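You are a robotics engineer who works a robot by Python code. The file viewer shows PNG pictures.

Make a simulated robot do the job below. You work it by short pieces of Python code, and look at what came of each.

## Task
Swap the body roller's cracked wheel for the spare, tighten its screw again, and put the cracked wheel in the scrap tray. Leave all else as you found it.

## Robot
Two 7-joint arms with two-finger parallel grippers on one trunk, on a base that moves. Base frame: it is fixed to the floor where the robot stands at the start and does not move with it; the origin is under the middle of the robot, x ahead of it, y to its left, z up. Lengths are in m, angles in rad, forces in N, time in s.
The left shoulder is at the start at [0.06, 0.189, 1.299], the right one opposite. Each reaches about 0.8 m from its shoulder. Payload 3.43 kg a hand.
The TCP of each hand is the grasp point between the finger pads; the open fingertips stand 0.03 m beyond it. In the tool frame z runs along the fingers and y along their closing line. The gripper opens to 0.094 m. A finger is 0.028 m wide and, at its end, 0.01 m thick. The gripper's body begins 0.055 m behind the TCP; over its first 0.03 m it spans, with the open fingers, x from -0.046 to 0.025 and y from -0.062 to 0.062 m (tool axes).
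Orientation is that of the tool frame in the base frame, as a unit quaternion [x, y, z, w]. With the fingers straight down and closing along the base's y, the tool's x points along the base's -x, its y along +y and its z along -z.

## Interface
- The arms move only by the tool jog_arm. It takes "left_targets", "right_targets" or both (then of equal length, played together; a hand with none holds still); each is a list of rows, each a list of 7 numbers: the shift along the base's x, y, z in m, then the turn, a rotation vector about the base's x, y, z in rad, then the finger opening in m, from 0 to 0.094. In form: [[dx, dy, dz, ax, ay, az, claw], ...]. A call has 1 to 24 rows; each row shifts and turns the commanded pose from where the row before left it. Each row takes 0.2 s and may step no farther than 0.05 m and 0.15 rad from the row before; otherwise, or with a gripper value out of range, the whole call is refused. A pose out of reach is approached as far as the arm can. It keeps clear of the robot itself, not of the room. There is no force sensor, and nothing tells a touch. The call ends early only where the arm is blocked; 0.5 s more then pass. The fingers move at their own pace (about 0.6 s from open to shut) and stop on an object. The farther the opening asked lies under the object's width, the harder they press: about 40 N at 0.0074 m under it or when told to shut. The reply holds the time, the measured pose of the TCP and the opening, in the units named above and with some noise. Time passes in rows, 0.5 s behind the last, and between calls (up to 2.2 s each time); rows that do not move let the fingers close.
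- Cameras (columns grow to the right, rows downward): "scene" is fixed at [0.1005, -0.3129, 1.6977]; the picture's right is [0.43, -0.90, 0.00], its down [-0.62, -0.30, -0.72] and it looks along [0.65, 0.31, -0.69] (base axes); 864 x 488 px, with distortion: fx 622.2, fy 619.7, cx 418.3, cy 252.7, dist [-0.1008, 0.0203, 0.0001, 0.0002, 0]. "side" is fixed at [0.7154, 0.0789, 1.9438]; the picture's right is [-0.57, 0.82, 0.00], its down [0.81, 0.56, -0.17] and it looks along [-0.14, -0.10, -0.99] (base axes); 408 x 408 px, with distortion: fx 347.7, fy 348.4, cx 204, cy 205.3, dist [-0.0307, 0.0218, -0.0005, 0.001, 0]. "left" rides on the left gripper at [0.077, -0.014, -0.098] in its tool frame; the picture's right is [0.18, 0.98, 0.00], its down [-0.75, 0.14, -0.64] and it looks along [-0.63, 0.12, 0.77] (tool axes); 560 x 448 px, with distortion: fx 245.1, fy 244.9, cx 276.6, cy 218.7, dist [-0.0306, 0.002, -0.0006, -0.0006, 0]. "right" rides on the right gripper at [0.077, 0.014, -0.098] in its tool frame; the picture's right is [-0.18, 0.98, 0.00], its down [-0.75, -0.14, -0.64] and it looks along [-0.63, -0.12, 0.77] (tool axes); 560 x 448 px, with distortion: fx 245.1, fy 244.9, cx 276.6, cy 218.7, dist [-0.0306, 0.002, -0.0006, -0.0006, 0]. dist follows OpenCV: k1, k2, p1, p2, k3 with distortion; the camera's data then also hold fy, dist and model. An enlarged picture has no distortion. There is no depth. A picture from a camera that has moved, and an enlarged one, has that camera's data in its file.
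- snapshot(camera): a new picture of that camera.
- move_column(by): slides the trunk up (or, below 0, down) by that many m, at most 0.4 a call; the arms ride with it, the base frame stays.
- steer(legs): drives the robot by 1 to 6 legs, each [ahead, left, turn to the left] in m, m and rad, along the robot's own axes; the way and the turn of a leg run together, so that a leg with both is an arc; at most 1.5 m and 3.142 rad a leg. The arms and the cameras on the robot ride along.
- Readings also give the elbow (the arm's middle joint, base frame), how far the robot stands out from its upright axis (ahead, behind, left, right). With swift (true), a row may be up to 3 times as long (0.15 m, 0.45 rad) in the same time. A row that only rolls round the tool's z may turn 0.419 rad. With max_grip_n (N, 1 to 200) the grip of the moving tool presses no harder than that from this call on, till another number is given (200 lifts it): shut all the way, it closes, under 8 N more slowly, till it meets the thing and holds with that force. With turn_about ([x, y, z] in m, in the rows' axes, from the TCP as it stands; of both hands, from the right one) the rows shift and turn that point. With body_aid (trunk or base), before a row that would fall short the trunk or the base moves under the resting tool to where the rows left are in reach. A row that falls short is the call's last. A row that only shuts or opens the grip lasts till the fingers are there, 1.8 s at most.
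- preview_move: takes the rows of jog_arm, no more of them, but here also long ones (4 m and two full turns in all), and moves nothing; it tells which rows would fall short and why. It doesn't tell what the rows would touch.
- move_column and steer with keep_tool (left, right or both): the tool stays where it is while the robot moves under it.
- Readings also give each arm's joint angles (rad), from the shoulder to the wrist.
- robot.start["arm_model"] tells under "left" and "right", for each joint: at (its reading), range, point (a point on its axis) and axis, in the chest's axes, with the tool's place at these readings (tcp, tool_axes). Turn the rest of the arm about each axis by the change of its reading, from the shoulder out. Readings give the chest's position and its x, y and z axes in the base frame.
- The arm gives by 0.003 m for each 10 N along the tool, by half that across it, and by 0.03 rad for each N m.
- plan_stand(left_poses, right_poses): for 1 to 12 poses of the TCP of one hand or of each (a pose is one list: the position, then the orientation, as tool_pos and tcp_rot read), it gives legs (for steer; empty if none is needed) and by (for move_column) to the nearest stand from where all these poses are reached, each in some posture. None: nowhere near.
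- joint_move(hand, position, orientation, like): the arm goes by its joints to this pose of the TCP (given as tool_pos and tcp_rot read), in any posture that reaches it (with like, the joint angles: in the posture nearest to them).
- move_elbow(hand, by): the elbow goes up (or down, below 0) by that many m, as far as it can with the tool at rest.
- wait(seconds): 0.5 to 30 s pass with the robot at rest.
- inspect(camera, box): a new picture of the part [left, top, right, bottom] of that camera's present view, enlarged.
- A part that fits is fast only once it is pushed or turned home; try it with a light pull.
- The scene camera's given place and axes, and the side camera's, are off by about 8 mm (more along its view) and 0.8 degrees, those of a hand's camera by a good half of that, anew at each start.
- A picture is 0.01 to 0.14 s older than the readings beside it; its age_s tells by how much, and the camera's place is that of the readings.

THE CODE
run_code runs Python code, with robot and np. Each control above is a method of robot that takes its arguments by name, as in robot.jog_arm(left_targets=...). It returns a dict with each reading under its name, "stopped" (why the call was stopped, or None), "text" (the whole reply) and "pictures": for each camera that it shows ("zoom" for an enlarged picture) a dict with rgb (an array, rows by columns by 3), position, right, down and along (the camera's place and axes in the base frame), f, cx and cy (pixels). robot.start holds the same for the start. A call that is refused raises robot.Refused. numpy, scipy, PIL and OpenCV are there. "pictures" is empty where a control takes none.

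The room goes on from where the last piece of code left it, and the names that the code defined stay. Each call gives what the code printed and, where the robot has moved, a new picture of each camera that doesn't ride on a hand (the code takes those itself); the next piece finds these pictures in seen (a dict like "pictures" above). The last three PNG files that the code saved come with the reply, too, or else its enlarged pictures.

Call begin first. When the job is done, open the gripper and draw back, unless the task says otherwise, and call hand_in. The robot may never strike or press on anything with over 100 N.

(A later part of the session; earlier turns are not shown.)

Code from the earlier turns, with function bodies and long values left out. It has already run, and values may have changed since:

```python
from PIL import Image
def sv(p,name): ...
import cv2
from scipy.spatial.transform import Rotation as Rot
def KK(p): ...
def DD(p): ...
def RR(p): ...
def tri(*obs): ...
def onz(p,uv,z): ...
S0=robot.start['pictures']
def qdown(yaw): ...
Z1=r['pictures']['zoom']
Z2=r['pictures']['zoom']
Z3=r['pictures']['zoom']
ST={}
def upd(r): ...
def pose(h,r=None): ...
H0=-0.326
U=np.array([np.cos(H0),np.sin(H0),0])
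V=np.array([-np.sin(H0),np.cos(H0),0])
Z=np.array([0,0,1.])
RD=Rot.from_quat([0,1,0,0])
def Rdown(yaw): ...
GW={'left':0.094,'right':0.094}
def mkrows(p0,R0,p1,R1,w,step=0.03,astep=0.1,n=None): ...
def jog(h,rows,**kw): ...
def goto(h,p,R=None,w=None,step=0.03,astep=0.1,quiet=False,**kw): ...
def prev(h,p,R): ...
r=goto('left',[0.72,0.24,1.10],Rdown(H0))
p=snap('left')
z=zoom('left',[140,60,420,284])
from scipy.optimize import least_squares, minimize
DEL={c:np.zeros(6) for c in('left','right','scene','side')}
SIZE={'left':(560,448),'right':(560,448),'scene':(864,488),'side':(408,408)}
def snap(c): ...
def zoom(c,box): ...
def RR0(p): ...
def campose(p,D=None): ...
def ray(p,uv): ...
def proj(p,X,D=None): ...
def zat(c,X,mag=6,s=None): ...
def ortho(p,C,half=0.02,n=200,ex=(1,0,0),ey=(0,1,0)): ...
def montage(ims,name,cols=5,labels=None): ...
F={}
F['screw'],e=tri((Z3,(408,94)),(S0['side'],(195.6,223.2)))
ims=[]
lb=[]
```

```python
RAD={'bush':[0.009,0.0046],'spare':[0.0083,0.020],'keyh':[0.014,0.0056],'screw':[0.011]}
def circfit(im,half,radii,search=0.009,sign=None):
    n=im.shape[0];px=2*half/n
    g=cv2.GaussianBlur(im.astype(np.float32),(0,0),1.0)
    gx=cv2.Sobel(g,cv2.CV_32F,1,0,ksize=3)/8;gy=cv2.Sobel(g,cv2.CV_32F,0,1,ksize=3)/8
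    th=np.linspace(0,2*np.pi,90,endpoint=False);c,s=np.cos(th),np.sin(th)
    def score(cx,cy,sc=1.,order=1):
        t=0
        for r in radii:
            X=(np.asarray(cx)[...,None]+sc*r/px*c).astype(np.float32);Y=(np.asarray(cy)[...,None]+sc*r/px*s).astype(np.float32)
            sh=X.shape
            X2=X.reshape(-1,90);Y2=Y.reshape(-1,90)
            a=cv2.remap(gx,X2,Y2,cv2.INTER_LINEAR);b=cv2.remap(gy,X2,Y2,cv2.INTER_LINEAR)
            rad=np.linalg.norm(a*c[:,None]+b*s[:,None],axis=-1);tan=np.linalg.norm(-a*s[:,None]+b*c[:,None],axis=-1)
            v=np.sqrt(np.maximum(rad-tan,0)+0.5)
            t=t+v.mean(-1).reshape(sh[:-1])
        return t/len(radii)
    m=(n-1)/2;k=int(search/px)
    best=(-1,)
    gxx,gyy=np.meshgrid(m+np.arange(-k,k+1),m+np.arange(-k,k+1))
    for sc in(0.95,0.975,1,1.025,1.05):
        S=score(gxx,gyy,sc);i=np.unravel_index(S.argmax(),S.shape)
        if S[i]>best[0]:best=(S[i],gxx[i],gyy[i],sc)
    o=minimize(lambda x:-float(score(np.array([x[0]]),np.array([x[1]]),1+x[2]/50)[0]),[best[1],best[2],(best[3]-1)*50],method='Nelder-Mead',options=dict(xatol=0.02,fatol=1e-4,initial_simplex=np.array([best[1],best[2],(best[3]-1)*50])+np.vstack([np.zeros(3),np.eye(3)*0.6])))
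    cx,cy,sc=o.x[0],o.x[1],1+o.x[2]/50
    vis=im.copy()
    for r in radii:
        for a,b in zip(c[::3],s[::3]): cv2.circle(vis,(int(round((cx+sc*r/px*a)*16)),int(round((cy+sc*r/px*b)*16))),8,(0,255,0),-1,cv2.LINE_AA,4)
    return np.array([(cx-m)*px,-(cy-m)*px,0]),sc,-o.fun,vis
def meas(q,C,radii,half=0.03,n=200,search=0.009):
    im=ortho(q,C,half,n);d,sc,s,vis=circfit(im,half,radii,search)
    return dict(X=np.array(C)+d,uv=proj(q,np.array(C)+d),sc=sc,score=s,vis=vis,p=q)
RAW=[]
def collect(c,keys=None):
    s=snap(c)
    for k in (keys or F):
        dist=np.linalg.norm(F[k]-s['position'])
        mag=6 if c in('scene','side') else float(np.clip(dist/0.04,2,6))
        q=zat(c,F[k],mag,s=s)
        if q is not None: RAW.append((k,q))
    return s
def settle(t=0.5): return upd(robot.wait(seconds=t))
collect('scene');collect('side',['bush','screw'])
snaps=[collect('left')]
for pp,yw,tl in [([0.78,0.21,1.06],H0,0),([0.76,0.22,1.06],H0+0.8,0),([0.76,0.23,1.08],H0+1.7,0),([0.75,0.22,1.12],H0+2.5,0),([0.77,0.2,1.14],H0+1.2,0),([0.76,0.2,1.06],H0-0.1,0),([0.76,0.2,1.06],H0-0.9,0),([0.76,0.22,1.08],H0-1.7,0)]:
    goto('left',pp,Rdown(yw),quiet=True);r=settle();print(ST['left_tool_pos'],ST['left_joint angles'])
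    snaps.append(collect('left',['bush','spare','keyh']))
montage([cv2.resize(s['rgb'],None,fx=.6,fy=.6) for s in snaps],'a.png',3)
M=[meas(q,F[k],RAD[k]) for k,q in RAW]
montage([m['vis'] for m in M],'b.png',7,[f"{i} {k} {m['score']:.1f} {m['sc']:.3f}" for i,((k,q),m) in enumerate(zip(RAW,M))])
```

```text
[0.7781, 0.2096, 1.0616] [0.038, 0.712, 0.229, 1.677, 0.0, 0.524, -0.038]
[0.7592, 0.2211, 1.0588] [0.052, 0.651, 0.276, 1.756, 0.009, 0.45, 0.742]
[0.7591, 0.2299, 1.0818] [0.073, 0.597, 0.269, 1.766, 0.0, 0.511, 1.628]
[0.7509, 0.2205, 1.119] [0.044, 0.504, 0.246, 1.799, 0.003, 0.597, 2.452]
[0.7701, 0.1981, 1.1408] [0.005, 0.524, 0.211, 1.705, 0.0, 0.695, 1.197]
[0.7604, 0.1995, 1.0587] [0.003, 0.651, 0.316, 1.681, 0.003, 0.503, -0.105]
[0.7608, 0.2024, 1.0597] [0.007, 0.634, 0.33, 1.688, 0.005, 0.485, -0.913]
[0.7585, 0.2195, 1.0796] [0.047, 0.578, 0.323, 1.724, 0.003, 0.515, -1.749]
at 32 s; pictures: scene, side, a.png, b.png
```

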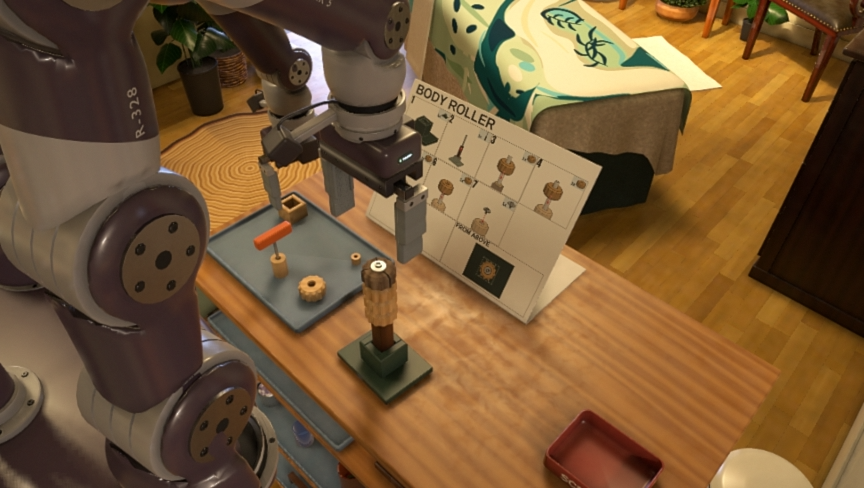

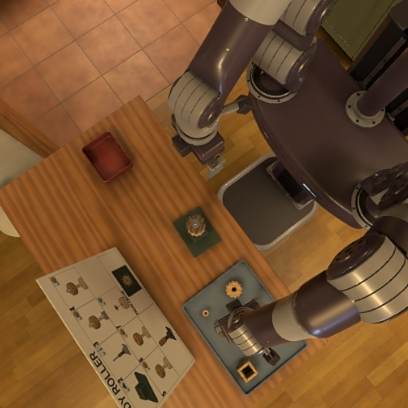

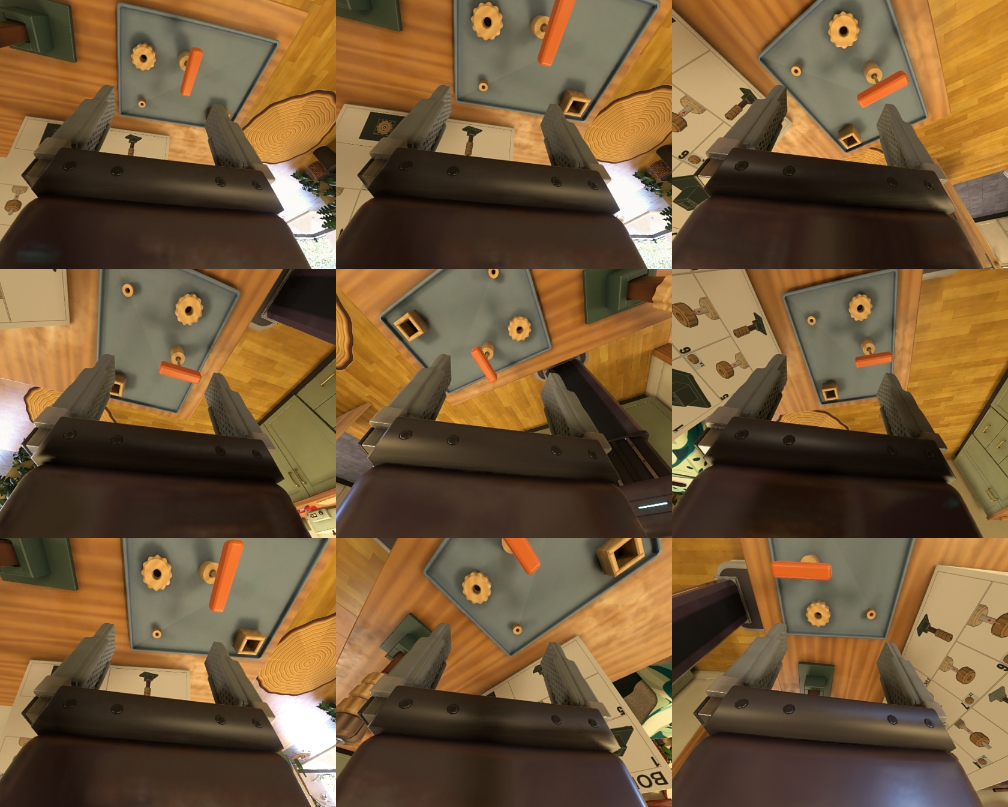

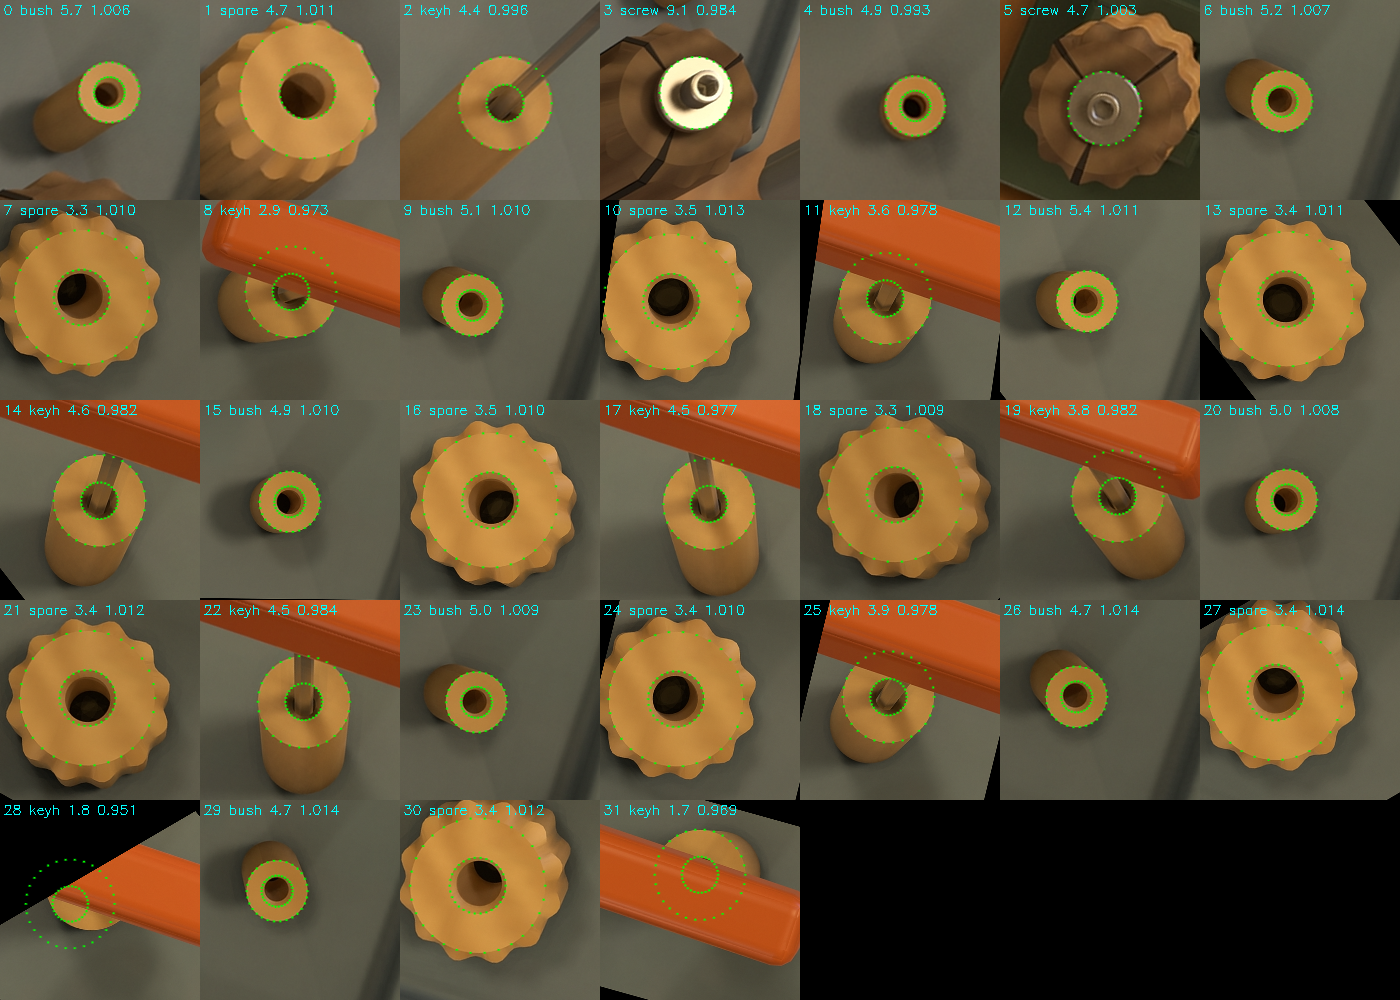

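```python
BAD={28,31}
def Rt(yaw,pitch=0,roll=0):
    # pitch>0: fingers point ahead (U); roll>0: fingers point to the left (V)
    return Rot.from_rotvec(-V*pitch)*Rot.from_rotvec(U*roll)*Rdown(yaw)
n0=len(RAW);snaps=[]
for pp,R in [([0.74,0.22,1.08],Rt(H0,0,0)),([0.68,0.24,1.04],Rt(H0,0.5,0)),([0.77,0.29,1.07],Rt(H0,0.1,-0.5)),([0.73,0.17,1.08],Rt(H0,0.1,0.3)),([0.69,0.13,1.2],Rt(H0,0,0)),([0.68,0.09,1.2],Rt(H0-0.7,0,-0.2))]:
    goto('left',pp,R,quiet=True);r=settle();print(ST['left_tool_pos'],ST['left_joint angles'])
    snaps.append(collect('left'))
goto('left',[0.68,0.40,1.2],Rdown(H0))
collect('side',['spare','keyh'])
montage([cv2.resize(s['rgb'],None,fx=.6,fy=.6) for s in snaps],'a.png',3)
M+=[meas(q,F[k],RAD[k]) for k,q in RAW[n0:]]
def showM(n0,name='b.png'):
    montage([m['vis'] for m in M[n0:]],name,7,[f"{i} {RAW[i][0]} {M[i]['score']:.1f} {M[i]['sc']:.3f}" for i in range(n0,len(M))])
showM(n0)
```

```text
[0.7404, 0.2187, 1.0791] [0.031, 0.536, 0.339, 1.791, -0.002, 0.475, -0.033]
[0.6804, 0.2424, 1.0403] [0.061, 0.539, 0.456, 2.335, -0.044, -0.689, -0.021]
[0.7693, 0.288, 1.0689] [0.468, 0.977, -0.218, 1.944, -2.386, -0.754, 2.014]
[0.7478, 0.2233, 1.0759] [0.087, 0.801, -0.185, 2.157, -2.861, -0.276, 2.784]
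[0.7466, 0.2223, 1.0796] [0.084, 0.791, -0.187, 2.161, -2.868, -0.283, 2.796]
[0.68, 0.088, 1.2002] [-0.236, 0.571, -0.276, 2.093, -2.836, -0.733, 2.449]
left at [0.6805 0.1284 1.1994] err mm [   0.5 -271.6   -0.6] rot err [-0.1835 -0.0007 -0.6095] w 0.0943 q [-0.157, 0.511, -0.255, 2.169, -2.862, -0.7, 2.473]
at 49 s; pictures: scene, side, a.png, b.png
```

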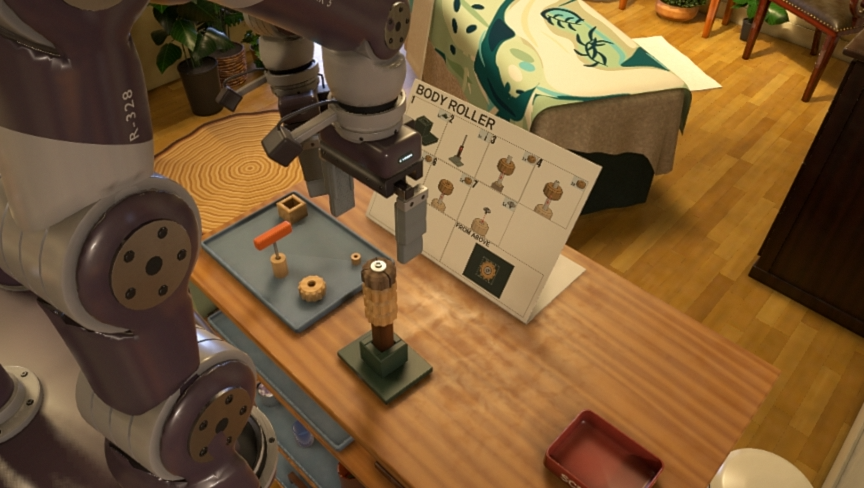

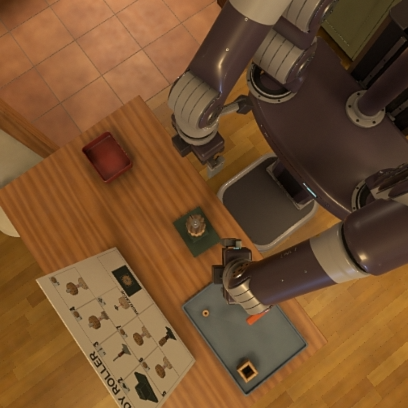

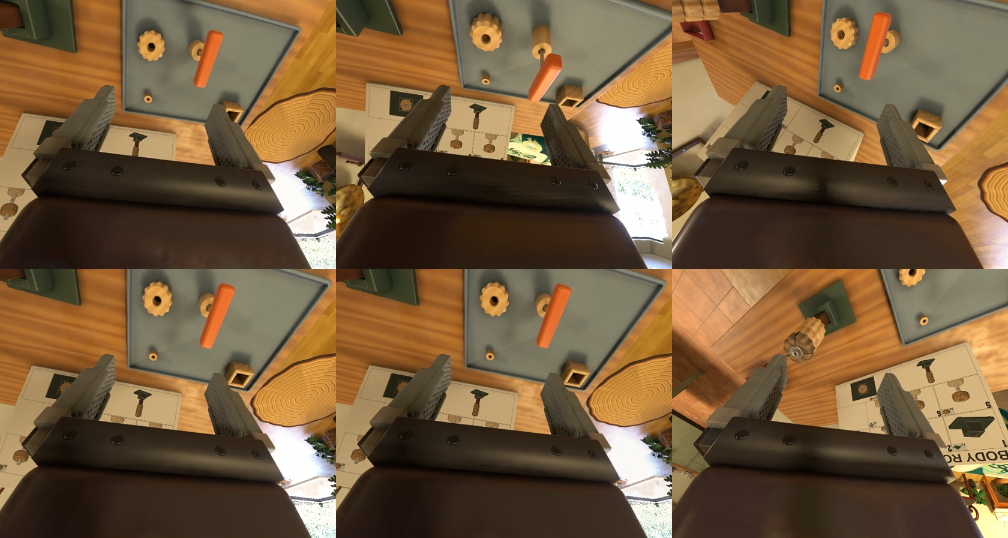

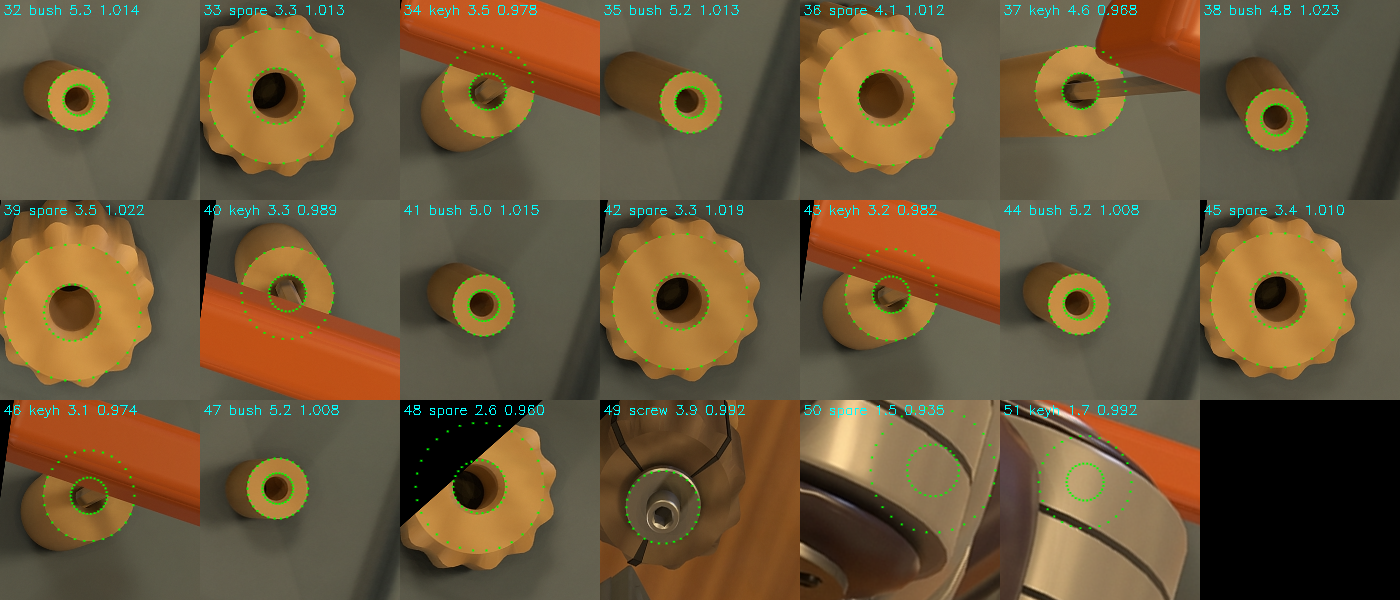

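```python
BAD|={48,50,51}
r=upd(robot.joint_move(hand='left',position=[0.68,0.36,1.22],orientation=list(Rdown(H0).as_quat()),like=[0.3,0.2,0.1,2.0,0,0.8,-0.3]))
print(r['text'])
def goto(h,p,R=None,w=None,step=0.03,astep=0.1,quiet=False,tol=0.01,**kw):
    p=np.array(p,float);p0,R0=pose(h)
    if R is None:R=R0
    if w is None:w=GW[h]
    r=jog(h,mkrows(p0,R0,p,R,w,step,astep),**kw)
    p1,R1=pose(h)
    bad=np.linalg.norm(p1-p)>tol or (R1*R.inv()).magnitude()>0.05
    if not quiet or bad: print(h,'at',p1,'err mm',(p1-p)*1e3,'rot err',(R1*R.inv()).as_rotvec(),'w',ST[h+'_gripper_width'],'q',ST[h+'_joint angles'])
    if bad: print(r['text']); raise RuntimeError('fell short')
    return r
for pp,R in [([0.62,0.0,1.2],Rt(H0)),([0.68,0.1,1.2],Rt(H0)),([0.70,0.15,1.15],Rt(H0,0.2)),([0.72,0.17,1.08],Rt(H0))]:
    print(prev('right',pp,R))
```

```text
time_s: 53.0
left_tool_pos: [0.6804, 0.3602, 1.2198]
left_tcp_rot: [0.162, 0.987, -0.001, -0.001]
left_gripper_width: 0.0943
left_joint angles: [0.429, 0.239, -0.084, 2.246, 0.002, 0.742, -0.431]
left_elbow: [0.4703, 0.3368, 1.6012]
right_tool_pos: [0.5254, -0.0557, 1.2869]
right_tcp_rot: [0.163, 0.987, 0.0, -0.001]
right_gripper_width: 0.0938
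right_joint angles: [-0.223, 0.079, -0.192, 2.288, 0.0, 0.969, 0.223]
right_elbow: [0.2828, -0.032, 1.6162]
trunk travel left (down, up): [-0.868, 0.122]
robot x, y, heading: [0.2581, 0.1744, -0.332]
stands out: [0.391, 0.242, 0.378, 0.267]
chest position: [0.2592, 0.1696, 1.2964]
chest axes: [[0.9472, -0.3207, -0.0008], [0.3207, 0.9472, -0.0005], [0.0009, 0.0002, 1.0]]
every row is in reach
every row is in reach
every row is in reach
every row is in reach
at 53 s; pictures: scene, side
```

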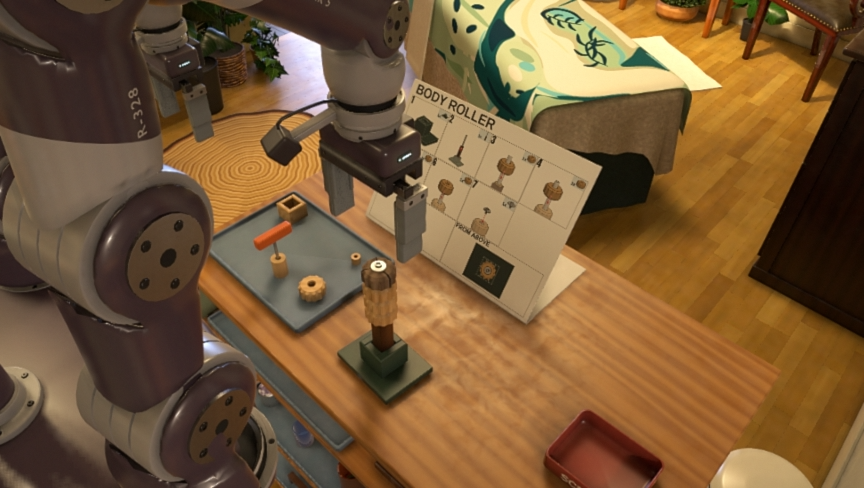

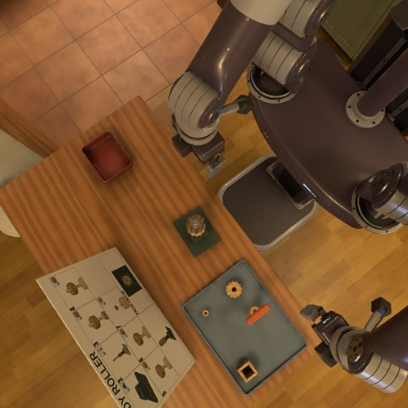

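```python
n0=len(RAW);snaps=[]
collect('side',['spare','keyh'])
for pp,R in [([0.63,0.0,1.17],Rt(H0)),([0.64,0.0,1.17],Rt(H0+1.0)),([0.64,0.0,1.17],Rt(H0+2.0)),([0.70,0.12,1.16],Rt(H0+1.2)),([0.72,0.14,1.16],Rt(H0+0.3)),([0.73,0.16,1.08],Rt(H0+0.3)),([0.73,0.16,1.16],Rt(H0+0.3)),([0.70,0.13,1.17],Rt(H0-0.9)),([0.64,0.0,1.17],Rt(H0-1.0)),([0.64,0.0,1.17],Rt(H0-2.0)),([0.63,0.0,1.17],Rt(H0)),([0.59,0.02,1.17],Rt(H0,0.35))]:
    goto('right',pp,R,quiet=True);r=settle();print(ST['right_tool_pos'],ST['right_joint angles'])
    snaps.append(collect('right'))
montage([cv2.resize(s['rgb'],None,fx=.6,fy=.6) for s in snaps],'a.png',4)
M+=[meas(q,F[k],RAD[k]) for k,q in RAW[n0:]]
showM(n0)
```

```text
[0.6295, -0.0009, 1.1683] [-0.401, 0.504, -0.07, 2.021, 0.0, 0.686, 0.401]
[0.6401, 0.0014, 1.1715] [-0.401, 0.518, -0.056, 1.962, 0.0, 0.717, -0.597]
[0.6397, 0.001, 1.1716] [-0.394, 0.506, -0.03, 1.95, 0.012, 0.716, -1.62]
[0.6998, 0.1193, 1.1603] [-0.649, 0.759, -0.08, 1.58, -0.005, 0.885, -0.555]
[0.7189, 0.1397, 1.1582] [-0.674, 0.834, -0.087, 1.443, 0.002, 0.946, 0.375]
[0.7331, 0.1597, 1.0802] [-0.702, 1.011, -0.044, 1.328, 0.002, 0.841, 0.405]
right at [0.7286 0.1592 1.1424] err mm [ -1.4  -0.8 -17.6] rot err [ 0.002 -0.     0.004] w 0.0938 q [-0.702, 0.902, -0.075, 1.351, 0.002, 0.958, 0.396]
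time_s: 70.9
left_tool_pos: [0.6808, 0.3613, 1.2191]
left_tcp_rot: [0.163, 0.987, -0.001, 0.0]
left_gripper_width: 0.0943
left_joint angles: [0.429, 0.232, -0.086, 2.244, 0.0, 0.75, -0.429]
left_elbow: [0.471, 0.3415, 1.6002]
right_tool_pos: [0.7286, 0.1592, 1.1424]
right_tcp_rot: [0.011, 1.0, 0.001, 0.0]
right_gripper_width: 0.0938
right_joint angles: [-0.702, 0.902, -0.075, 1.351, 0.002, 0.958, 0.396]
right_elbow: [0.5008, 0.0676, 1.4728]
right hand out of reach, approached as far as the arm can: row 3 (row 3: joint 6 at its end (1 is at the shoulder); short by 0.018 m and 0.0 rad)
right joints allow a turn about the tool's z of: [2.618, -3.316]
trunk travel left (down, up): [-0.868, 0.122]
robot x, y, heading: [0.2581, 0.1744, -0.332]
stands out: [0.502, 0.242, 0.379, 0.279]
chest position: [0.2614, 0.171, 1.2936]
chest axes: [[0.9472, -0.3208, -0.0016], [0.3208, 0.9472, -0.0014], [0.002, 0.0008, 1.0]]
Traceback (most recent call last):
  File "code14", line 5, in <module>
    goto('right',pp,R,quiet=True);r=settle();print(ST['right_tool_pos'],ST['right_joint angles'])
    ~~~~^^^^^^^^^^^^^^^^^^^^^^^^^
  File "code13", line 13, in goto
    if bad: print(r['text']); raise RuntimeError('fell short')
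                              ^^^^^^^^^^^^^^^^^^^^^^^^^^^^^^^^
RuntimeError: fell short
at 71 s; pictures: scene, side, 200_zoom.png, 201_zoom.png, 202_zoom.png
```

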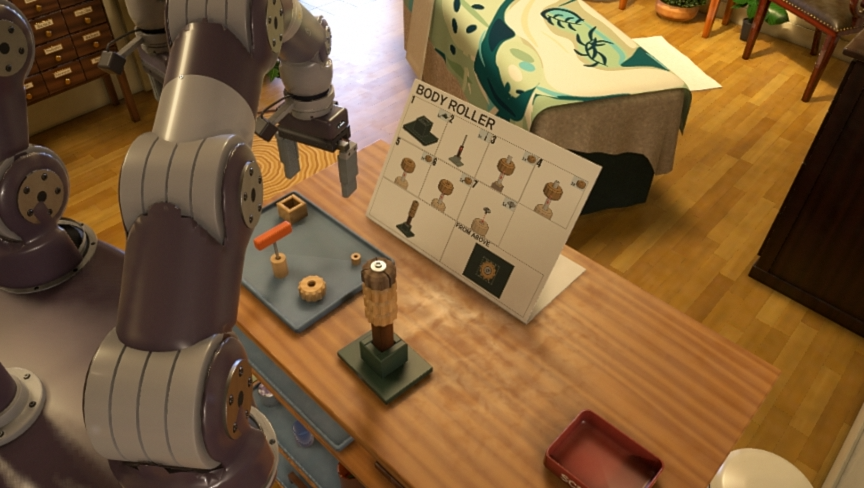

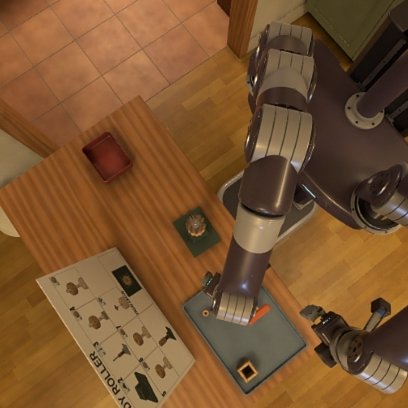

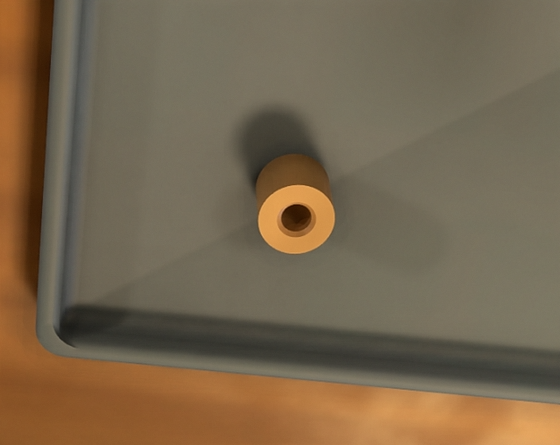

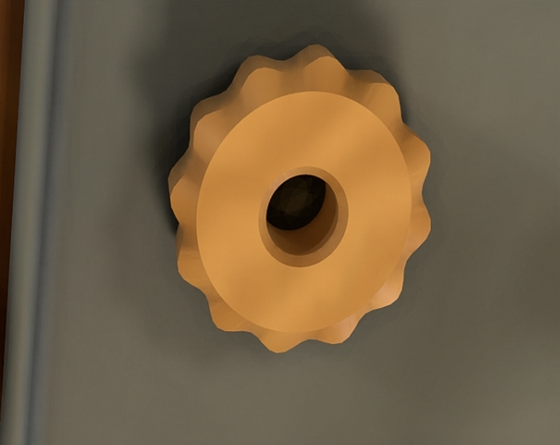

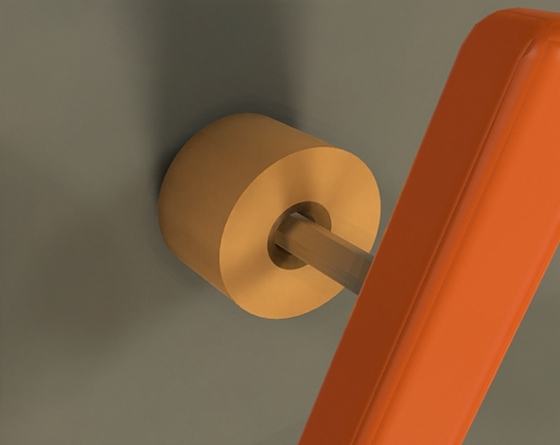

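```python
for pp,R in [([0.69,0.15,1.14],Rt(H0+0.2,0.35)),([0.70,0.13,1.15],Rt(H0-0.9)),([0.66,0.05,1.17],Rt(H0-0.9)),([0.64,0.0,1.17],Rt(H0-1.0)),([0.64,0.0,1.17],Rt(H0-2.0)),([0.63,0.0,1.17],Rt(H0)),([0.60,0.02,1.17],Rt(H0,0.35))]:
    goto('right',pp,R,quiet=True);r=settle();print(ST['right_tool_pos'],ST['right_joint angles'])
    snaps.append(collect('right'))
montage([cv2.resize(s['rgb'],None,fx=.6,fy=.6) for s in snaps],'a.png',4)
M+=[meas(q,F[k],RAD[k]) for k,q in RAW[n0:]]
showM(n0)
```

```text
[0.6904, 0.15, 1.1404] [-0.829, 0.616, 0.091, 1.754, -0.557, 0.51, 1.096]
[0.6982, 0.1307, 1.1493] [-0.67, 0.733, 0.019, 1.524, -0.007, 0.866, 1.571]
[0.6607, 0.0489, 1.1694] [-0.513, 0.529, 0.08, 1.772, 0.009, 0.761, 1.41]
[0.6396, 0.0005, 1.1707] [-0.4, 0.442, 0.113, 1.878, 0.002, 0.705, 1.395]
[0.6403, 0.0002, 1.1695] [-0.403, 0.442, 0.131, 1.862, -0.007, 0.714, 2.417]
[0.6299, -0.0002, 1.1701] [-0.4, 0.394, 0.169, 1.881, 0.007, 0.702, 0.391]
[0.598, 0.0199, 1.1691] [-0.579, 0.079, 0.431, 2.11, -0.724, 0.295, 1.25]
at 89 s; pictures: scene, side, a.png, b.png
```

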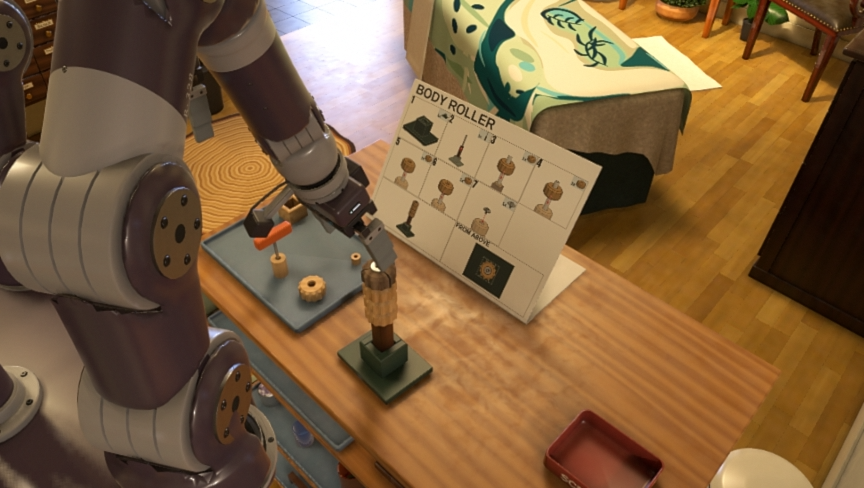

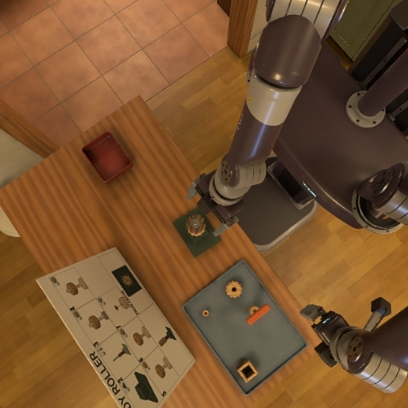

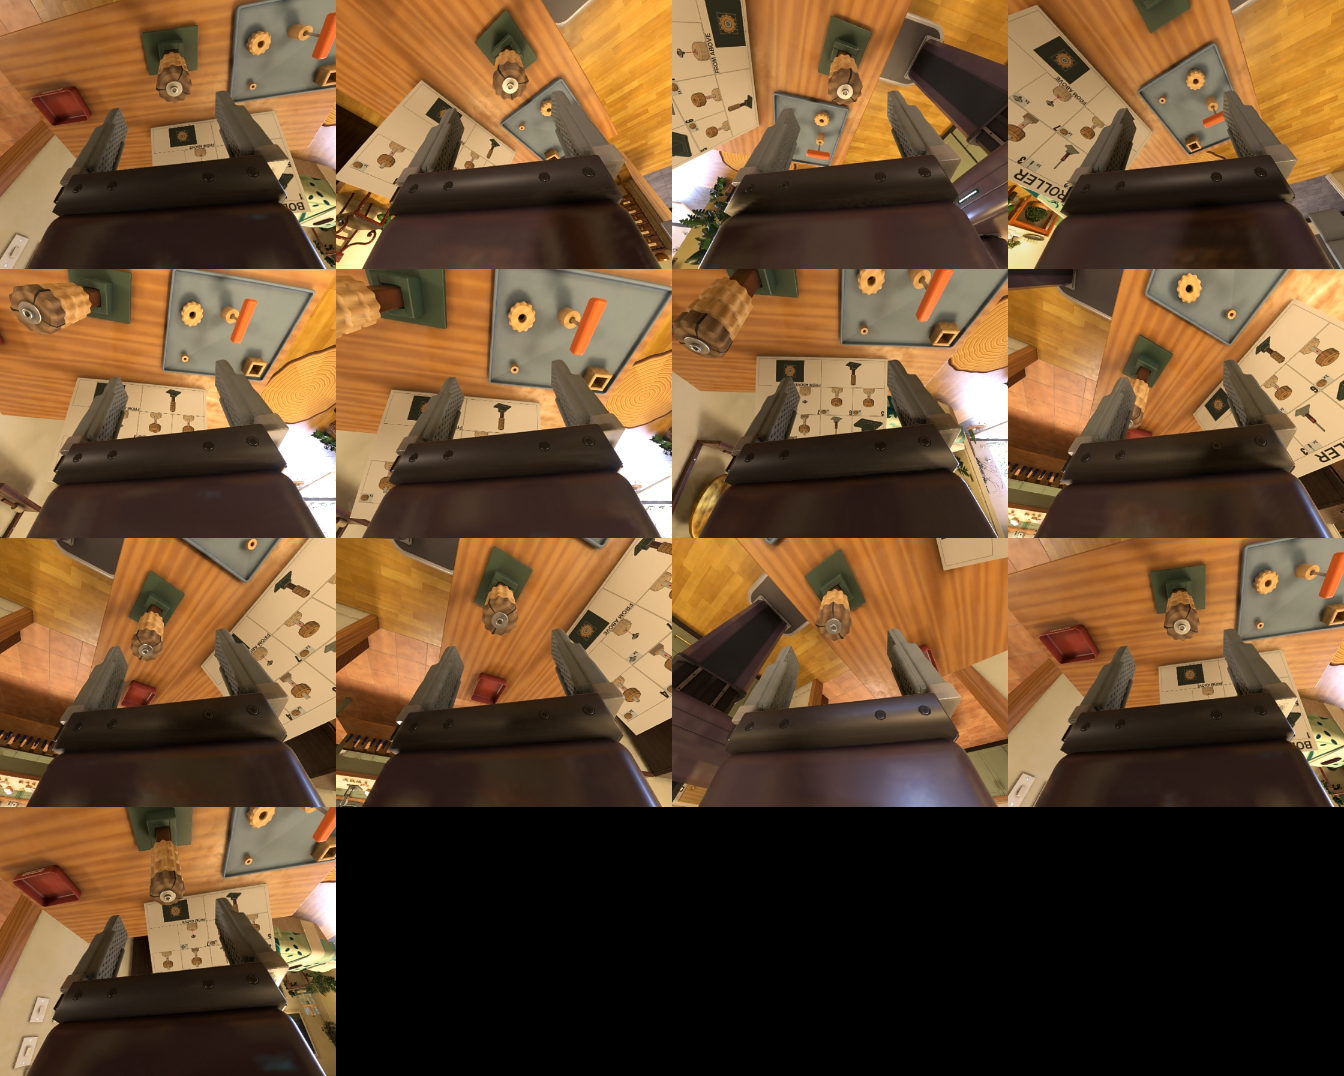

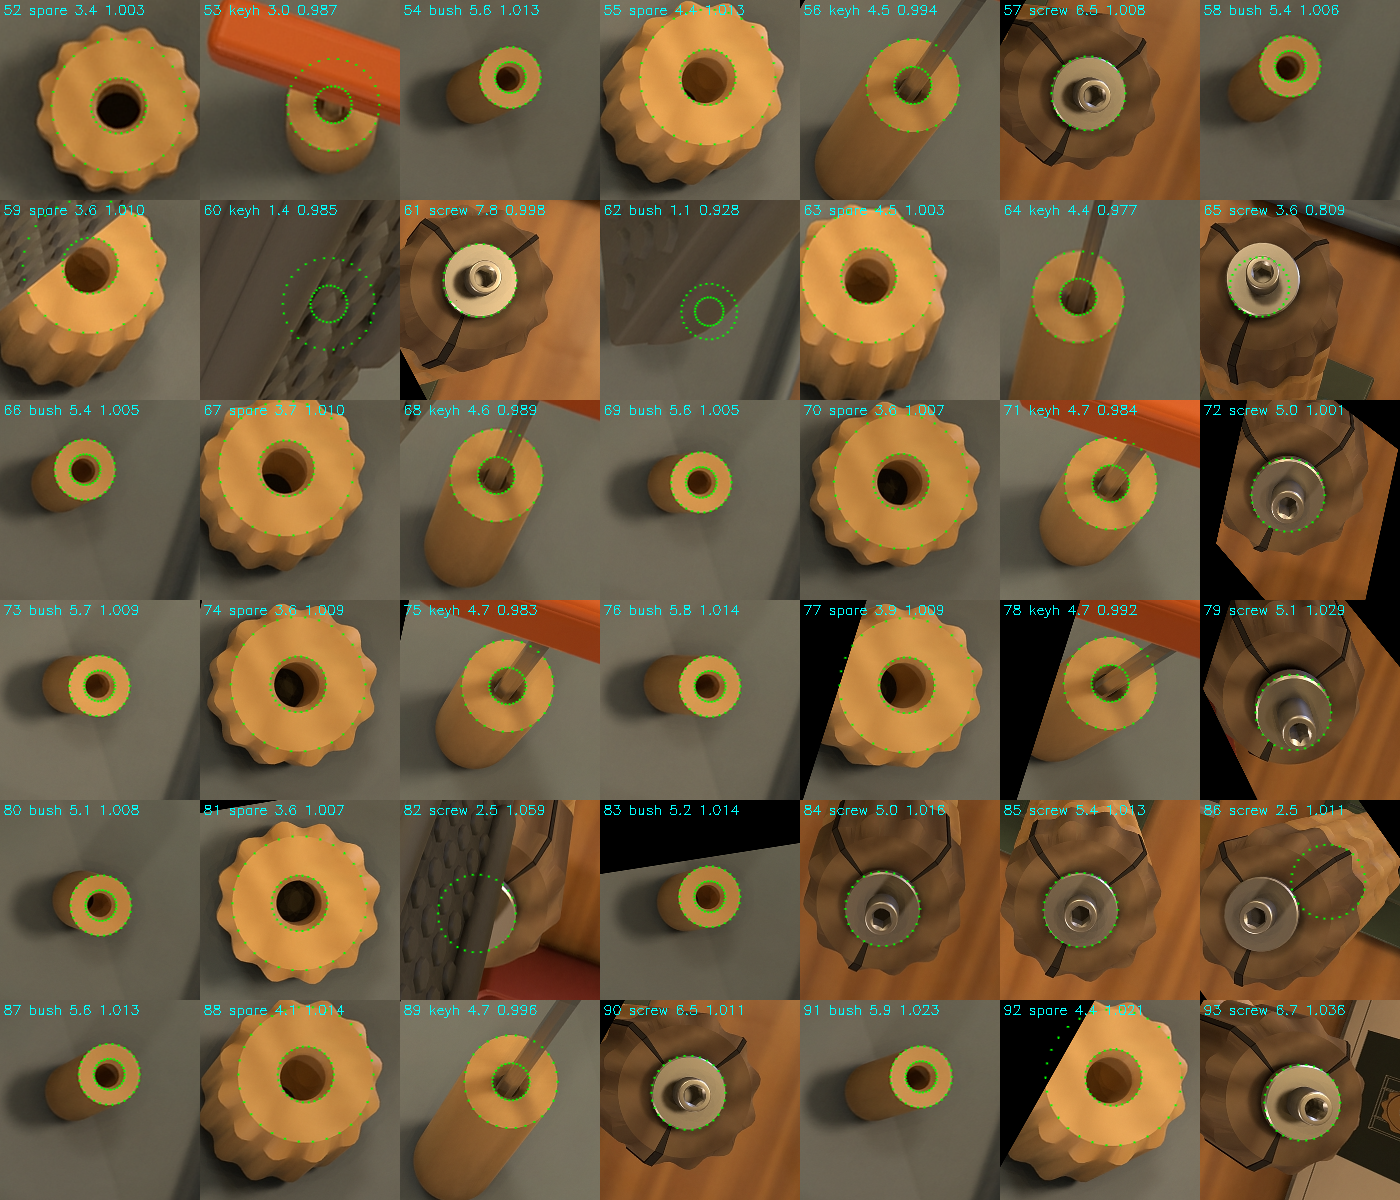

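```python
BAD|={53,59,60,62,65,82,86,79}
def BA(verbose=True):
    cams=['left','right','scene','side'];keys=list(F)
    idx=[i for i in range(len(M)) if i not in BAD]
    sig={'left':[.004]*3+[.008]*3,'right':[.004]*3+[.008]*3,'scene':[.008]*3+[.014]*3,'side':[.008]*3+[.014]*3}
    def unpack(x): return {c:x[6*i:6*i+6] for i,c in enumerate(cams)},{k:x[24+3*i:27+3*i] for i,k in enumerate(keys)}
    def res(x,raw=False):
        D,P=unpack(x);o=[]
        for i in idx:
            k,q=RAW[i];dist=np.linalg.norm(P[k]-q['position'])
            o.append((proj(q,P[k],D)-M[i]['uv'])/q['f']*dist*1e3)
        if raw:return np.array(o)
        return np.concatenate([np.ravel(o)/0.25]+[D[c]/sig[c] for c in cams])
    x0=np.concatenate([DEL[c] for c in cams]+[F[k] for k in keys])
    s=least_squares(res,x0,loss='soft_l1',x_scale=0.001)
    D,P=unpack(s.x);e=res(s.x,True)
    C=np.linalg.inv(s.jac.T@s.jac);sd=np.sqrt(np.diag(C))
    for i,c in enumerate(cams):print(c,D[c],'sd',sd[6*i:6*i+6])
    for i,k in enumerate(keys):print(k,P[k],sd[24+3*i:27+3*i])
    print('rms',np.sqrt((e**2).mean()))
    if verbose: print([(i,RAW[i][1]['cam'][:2],RAW[i][0],np.round(v,2).tolist()) for i,v in zip(idx,e) if np.linalg.norm(v)>0.45])
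    DEL.update(D);F.update(P)
BA()
M=[meas(q,F[k],RAD[k],search=0.003) for k,q in RAW]
BAD-={65,86}
BA()
```

```text
left [ 0.0043  0.0046 -0.0008  0.0014 -0.009   0.0007] sd [0.0007 0.0007 0.0005 0.0021 0.0022 0.0015]
right [ 0.0012  0.0008 -0.0056  0.0014 -0.0134 -0.0047] sd [0.0004 0.0006 0.0003 0.0012 0.0009 0.0009]
scene [-0.0002 -0.0024  0.0007 -0.0012 -0.0037 -0.0055] sd [0.0018 0.0022 0.0029 0.0022 0.0017 0.0027]
side [ 0.0013 -0.0022 -0.003   0.0044  0.009   0.0051] sd [0.0035 0.0034 0.004  0.004  0.0039 0.0024]
bush [0.8201 0.1678 0.8744] [0.0001 0.0001 0.0005]
spare [0.7143 0.1987 0.8842] [0.0001 0.0001 0.0004]
keyh [0.7325 0.2827 0.8973] [0.0002 0.0002 0.0004]
screw [0.6343 0.0073 1.0847] [0.0002 0.0004 0.0005]
rms 0.7138776367605891
[(6, 'le', 'bush', [-0.29, -0.47]), (7, 'le', 'spare', [-0.63, -0.92]), (8, 'le', 'keyh', [-0.15, -1.1]), (9, 'le', 'bush', [1.14, 1.35]), (10, 'le', 'spare', [1.08, 2.18]), (11, 'le', 'keyh', [0.74, 2.05]), (12, 'le', 'bush', [-0.58, -1.5]), (13, 'le', 'spare', [-0.61, -1.8]), (14, 'le', 'keyh', [-0.33, -1.34]), (17, 'le', 'keyh', [-0.47, 0.24]), (18, 'le', 'spare', [0.25, 0.92]), (19, 'le', 'keyh', [-0.0, 0.49]), (20, 'le', 'bush', [0.38, -1.31]), (21, 'le', 'spare', [0.37, -1.49]), (22, 'le', 'keyh', [0.23, -0.86]), (25, 'le', 'keyh', [0.63, -0.27]), (27, 'le', 'spare', [-0.15, -0.48]), (29, 'le', 'bush', [0.52, 0.06]), (30, 'le', 'spare', [0.58, 0.01]), (32, 'le', 'bush', [-0.48, 0.21]), (33, 'le', 'spare', [-0.85, 0.59]), (34, 'le', 'keyh', [-0.92, 0.29]), (35, 'le', 'bush', [-1.27, 0.91]), (36, 'le', 'spare', [-1.76, 0.78]), (37, 'le', 'keyh', [-1.71, 0.01]), (38, 'le', 'bush', [0.87, 0.42]), (39, 'le', 'spare', [0.67, 1.24]), (40, 'le', 'keyh', [0.22, 0.89]), (41, 'le', 'bush', [0.13, -1.02]), (42, 'le', 'spare', [0.02, -0.8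]), (43, 'le', 'keyh', [-0.16, -1.14]), (47, 'le', 'bush', [-0.74, -0.05]), (49, 'le', 'screw', [0.13, -0.48]), (54, 'ri', 'bush', [0.46, -0.24]), (55, 'ri', 'spare', [-0.0, -0.88]), (56, 'ri', 'keyh', [0.65, -1.54]), (57, 'ri', 'screw', [-0.38, 0.69]), (58, 'ri', 'bush', [0.53, 0.31]), (61, 'ri', 'screw', [-0.76, 0.9]), (66, 'ri', 'bush', [-0.05, -0.6]), (67, 'ri', 'spare', [-0.2, -0.64]), (68, 'ri', 'keyh', [-0.48, -0.6]), (69, 'ri', 'bush', [0.42, -0.3]), (70, 'ri', 'spare', [0.64, -0.5]), (71, 'ri', 'keyh', [1.11, -0.31]), (74, 'ri', 'spare', [0.26, 0.44]), (75, 'ri', 'keyh', [0.32, 0.51]), (76, 'ri', 'bush', [0.26, 0.47]), (80, 'ri', 'bush', [0.32, -0.5]), (81, 'ri', 'spare', [0.37, -0.94]), (83, 'ri', 'bush', [-3.28, 0.97]), (85, 'ri', 'screw', [-0.1, -0.68]), (87, 'ri', 'bush', [-0.61, 0.49]), (88, 'ri', 'spare', [-0.93, 0.36]), (89, 'ri', 'keyh', [-1.36, 0.41]), (90, 'ri', 'screw', [-0.47, 0.67]), (92, 'ri', 'spare', [-0.22, -0.49]), (93, 'ri', 'screw', [0.68, 0.02])]
left [ 0.0035  0.0047 -0.0012  0.0011 -0.007   0.0023] sd [0.0008 0.0007 0.0006 0.0021 0.0022 0.0016]
right [ 0.0002  0.0001 -0.0056 -0.0002 -0.0116 -0.0032] sd [0.0004 0.0005 0.0004 0.001  0.0009 0.0009]
scene [ 0.0008  0.0017  0.0007  0.0025 -0.0045 -0.0053] sd [0.0014 0.0021 0.0029 0.0021 0.0015 0.0029]
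side [ 0.0007 -0.0044 -0.0031  0.0024  0.0094  0.0046] sd [0.0033 0.0035 0.0041 0.0041 0.0037 0.0024]
bush [0.82   0.1678 0.8747] [0.0002 0.0001 0.0006]
spare [0.7143 0.1986 0.8843] [0.0001 0.0001 0.0004]
keyh [0.7325 0.2827 0.8973] [0.0002 0.0002 0.0004]
screw [0.6339 0.0068 1.0839] [0.0002 0.0002 0.0005]
rms 0.7238218729521219
[(6, 'le', 'bush', [-0.32, -0.41]), (7, 'le', 'spare', [-0.61, -0.89]), (8, 'le', 'keyh', [-0.2, -1.15]), (9, 'le', 'bush', [1.21, 1.37]), (10, 'le', 'spare', [1.17, 2.18]), (11, 'le', 'keyh', [0.78, 2.16]), (12, 'le', 'bush', [-0.49, -1.44]), (13, 'le', 'spare', [-0.5, -1.85]), (14, 'le', 'keyh', [-0.3, -1.45]), (18, 'le', 'spare', [0.28, 0.84]), (20, 'le', 'bush', [0.29, -1.26]), (21, 'le', 'spare', [0.25, -1.62]), (22, 'le', 'keyh', [0.12, -1.04]), (23, 'le', 'bush', [0.42, 0.28]), (25, 'le', 'keyh', [0.7, -0.18]), (29, 'le', 'bush', [0.5, 0.11]), (30, 'le', 'spare', [0.71, 0.07]), (32, 'le', 'bush', [-0.44, 0.26]), (33, 'le', 'spare', [-0.79, 0.59]), (34, 'le', 'keyh', [-0.95, 0.22]), (35, 'le', 'bush', [-1.3, 1.1]), (36, 'le', 'spare', [-1.62, 0.88]), (37, 'le', 'keyh', [-1.62, 0.04]), (38, 'le', 'bush', [0.68, 0.4]), (39, 'le', 'spare', [0.58, 1.24]), (40, 'le', 'keyh', [0.22, 0.95]), (41, 'le', 'bush', [0.14, -0.95]), (42, 'le', 'spare', [0.05, -0.79]), (43, 'le', 'keyh', [-0.18, -1.08]), (47, 'le', 'bush', [-1.52, -0.1]), (49, 'le', 'screw', [-0.25, -0.57]), (54, 'ri', 'bush', [0.4, -0.38]), (55, 'ri', 'spare', [-0.11, -0.96]), (56, 'ri', 'keyh', [0.34, -1.58]), (57, 'ri', 'screw', [-0.53, 0.6]), (58, 'ri', 'bush', [0.52, 0.28]), (61, 'ri', 'screw', [-0.49, 0.31]), (63, 'ri', 'spare', [0.0, 0.45]), (65, 'ri', 'screw', [-0.81, 0.11]), (67, 'ri', 'spare', [-0.13, -0.72]), (68, 'ri', 'keyh', [-0.44, -0.7]), (69, 'ri', 'bush', [0.44, -0.21]),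 (70, 'ri', 'spare', [0.68, -0.54]), (71, 'ri', 'keyh', [1.2, -0.29]), (73, 'ri', 'bush', [0.46, 0.5]), (74, 'ri', 'spare', [0.46, 0.57]), (75, 'ri', 'keyh', [0.62, 0.68]), (76, 'ri', 'bush', [0.3, 0.65]), (77, 'ri', 'spare', [0.24, 0.39]), (78, 'ri', 'keyh', [0.05, 0.53]), (80, 'ri', 'bush', [0.48, -0.41]), (81, 'ri', 'spare', [0.45, -0.78]), (83, 'ri', 'bush', [-3.05, 0.9]), (86, 'ri', 'screw', [-0.53, -1.26]), (87, 'ri', 'bush', [-0.67, 0.34]), (88, 'ri', 'spare', [-1.05, 0.27]), (89, 'ri', 'keyh', [-1.63, 0.29]), (90, 'ri', 'screw', [-0.6, 0.6]), (92, 'ri', 'spare', [-0.18, -0.57]), (93, 'ri', 'screw', [0.45, -0.27])]
at 89 s; pictures: none, as the robot has not moved
```

```python
def look(c,keys=('screw','bush','spare'),search=0.004):
    s=snap(c);out={}
    for k in keys:
        dist=np.linalg.norm(F[k]-s['position'])
        q=zat(c,F[k],6 if c in('scene','side') else float(np.clip(dist/0.04,2,6)),s=s)
        if q is not None: out[k]=meas(q,F[k],RAD[k],search=search)
    return out
P0=np.array([0.635,0.01,1.17])
goto('right',P0,Rt(H0),quiet=True)
for d in [U,-U,V,-V,Z,-Z*0.8,U]:
    goto('right',P0+0.03*d,Rt(H0),quiet=True);goto('right',P0,Rt(H0),quiet=True);settle()
    o=look('right')
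    print(np.round(d,1),ST['right_tool_pos'],ST['right_joint angles'],ST['chest position'],{k:np.round((m['X']-F[k])[:2]*1e3,2).tolist() for k,m in o.items()})
```

```text
[ 0.9 -0.3  0. ] [0.634, 0.0103, 1.1699] [-0.431, 0.433, 0.124, 1.881, -0.007, 0.705, 0.436] [0.2606, 0.1702, 1.2989] {'screw': [-0.07, 0.29], 'bush': [0.42, -0.2], 'spare': [0.67, 0.22]}
[-0.9  0.3 -0. ] [0.6379, 0.0105, 1.1673] [-0.424, 0.436, 0.131, 1.873, 0.01, 0.702, 0.415] [0.2599, 0.1697, 1.2988] {'screw': [-0.33, 0.24], 'bush': [-0.07, -0.47], 'spare': [0.29, -0.07]}
[0.3 0.9 0. ] [0.6339, 0.0109, 1.1742] [-0.426, 0.412, 0.138, 1.887, 0.002, 0.698, 0.424] [0.2594, 0.1695, 1.2988] {'screw': [-1.5, 0.29], 'bush': [-1.28, -0.83], 'spare': [-0.73, -0.52]}
[-0.3 -0.9 -0. ] [0.6355, 0.0107, 1.1691] [-0.426, 0.419, 0.148, 1.878, 0.003, 0.691, 0.422] [0.2598, 0.1699, 1.2988] {'screw': [0.43, -0.13], 'bush': [0.75, -0.41], 'spare': [0.92, -0.05]}
[0. 0. 1.] [0.6368, 0.0124, 1.1693] [-0.431, 0.421, 0.152, 1.866, 0.002, 0.7, 0.428] [0.26, 0.1697, 1.2988] {'screw': [-0.6, -0.94], 'bush': [-0.47, -2.12], 'spare': [0.11, -1.92]}
[-0.  -0.  -0.8] [0.6351, 0.01, 1.1722] [-0.424, 0.41, 0.155, 1.868, 0.002, 0.705, 0.422] [0.2595, 0.1698, 1.2988] {'screw': [-0.6, 0.29], 'bush': [-0.58, -0.53], 'spare': [-0.02, -0.24]}
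[ 0.9 -0.3  0. ] [0.6347, 0.0111, 1.1689] [-0.431, 0.41, 0.166, 1.866, 0.002, 0.696, 0.428] [0.2607, 0.1699, 1.299] {'screw': [0.9, 0.39], 'bush': [1.89, 0.34], 'spare': [1.86, 0.69]}
at 105 s; pictures: scene, side, 292_zoom.png, 293_zoom.png, 294_zoom.png
```

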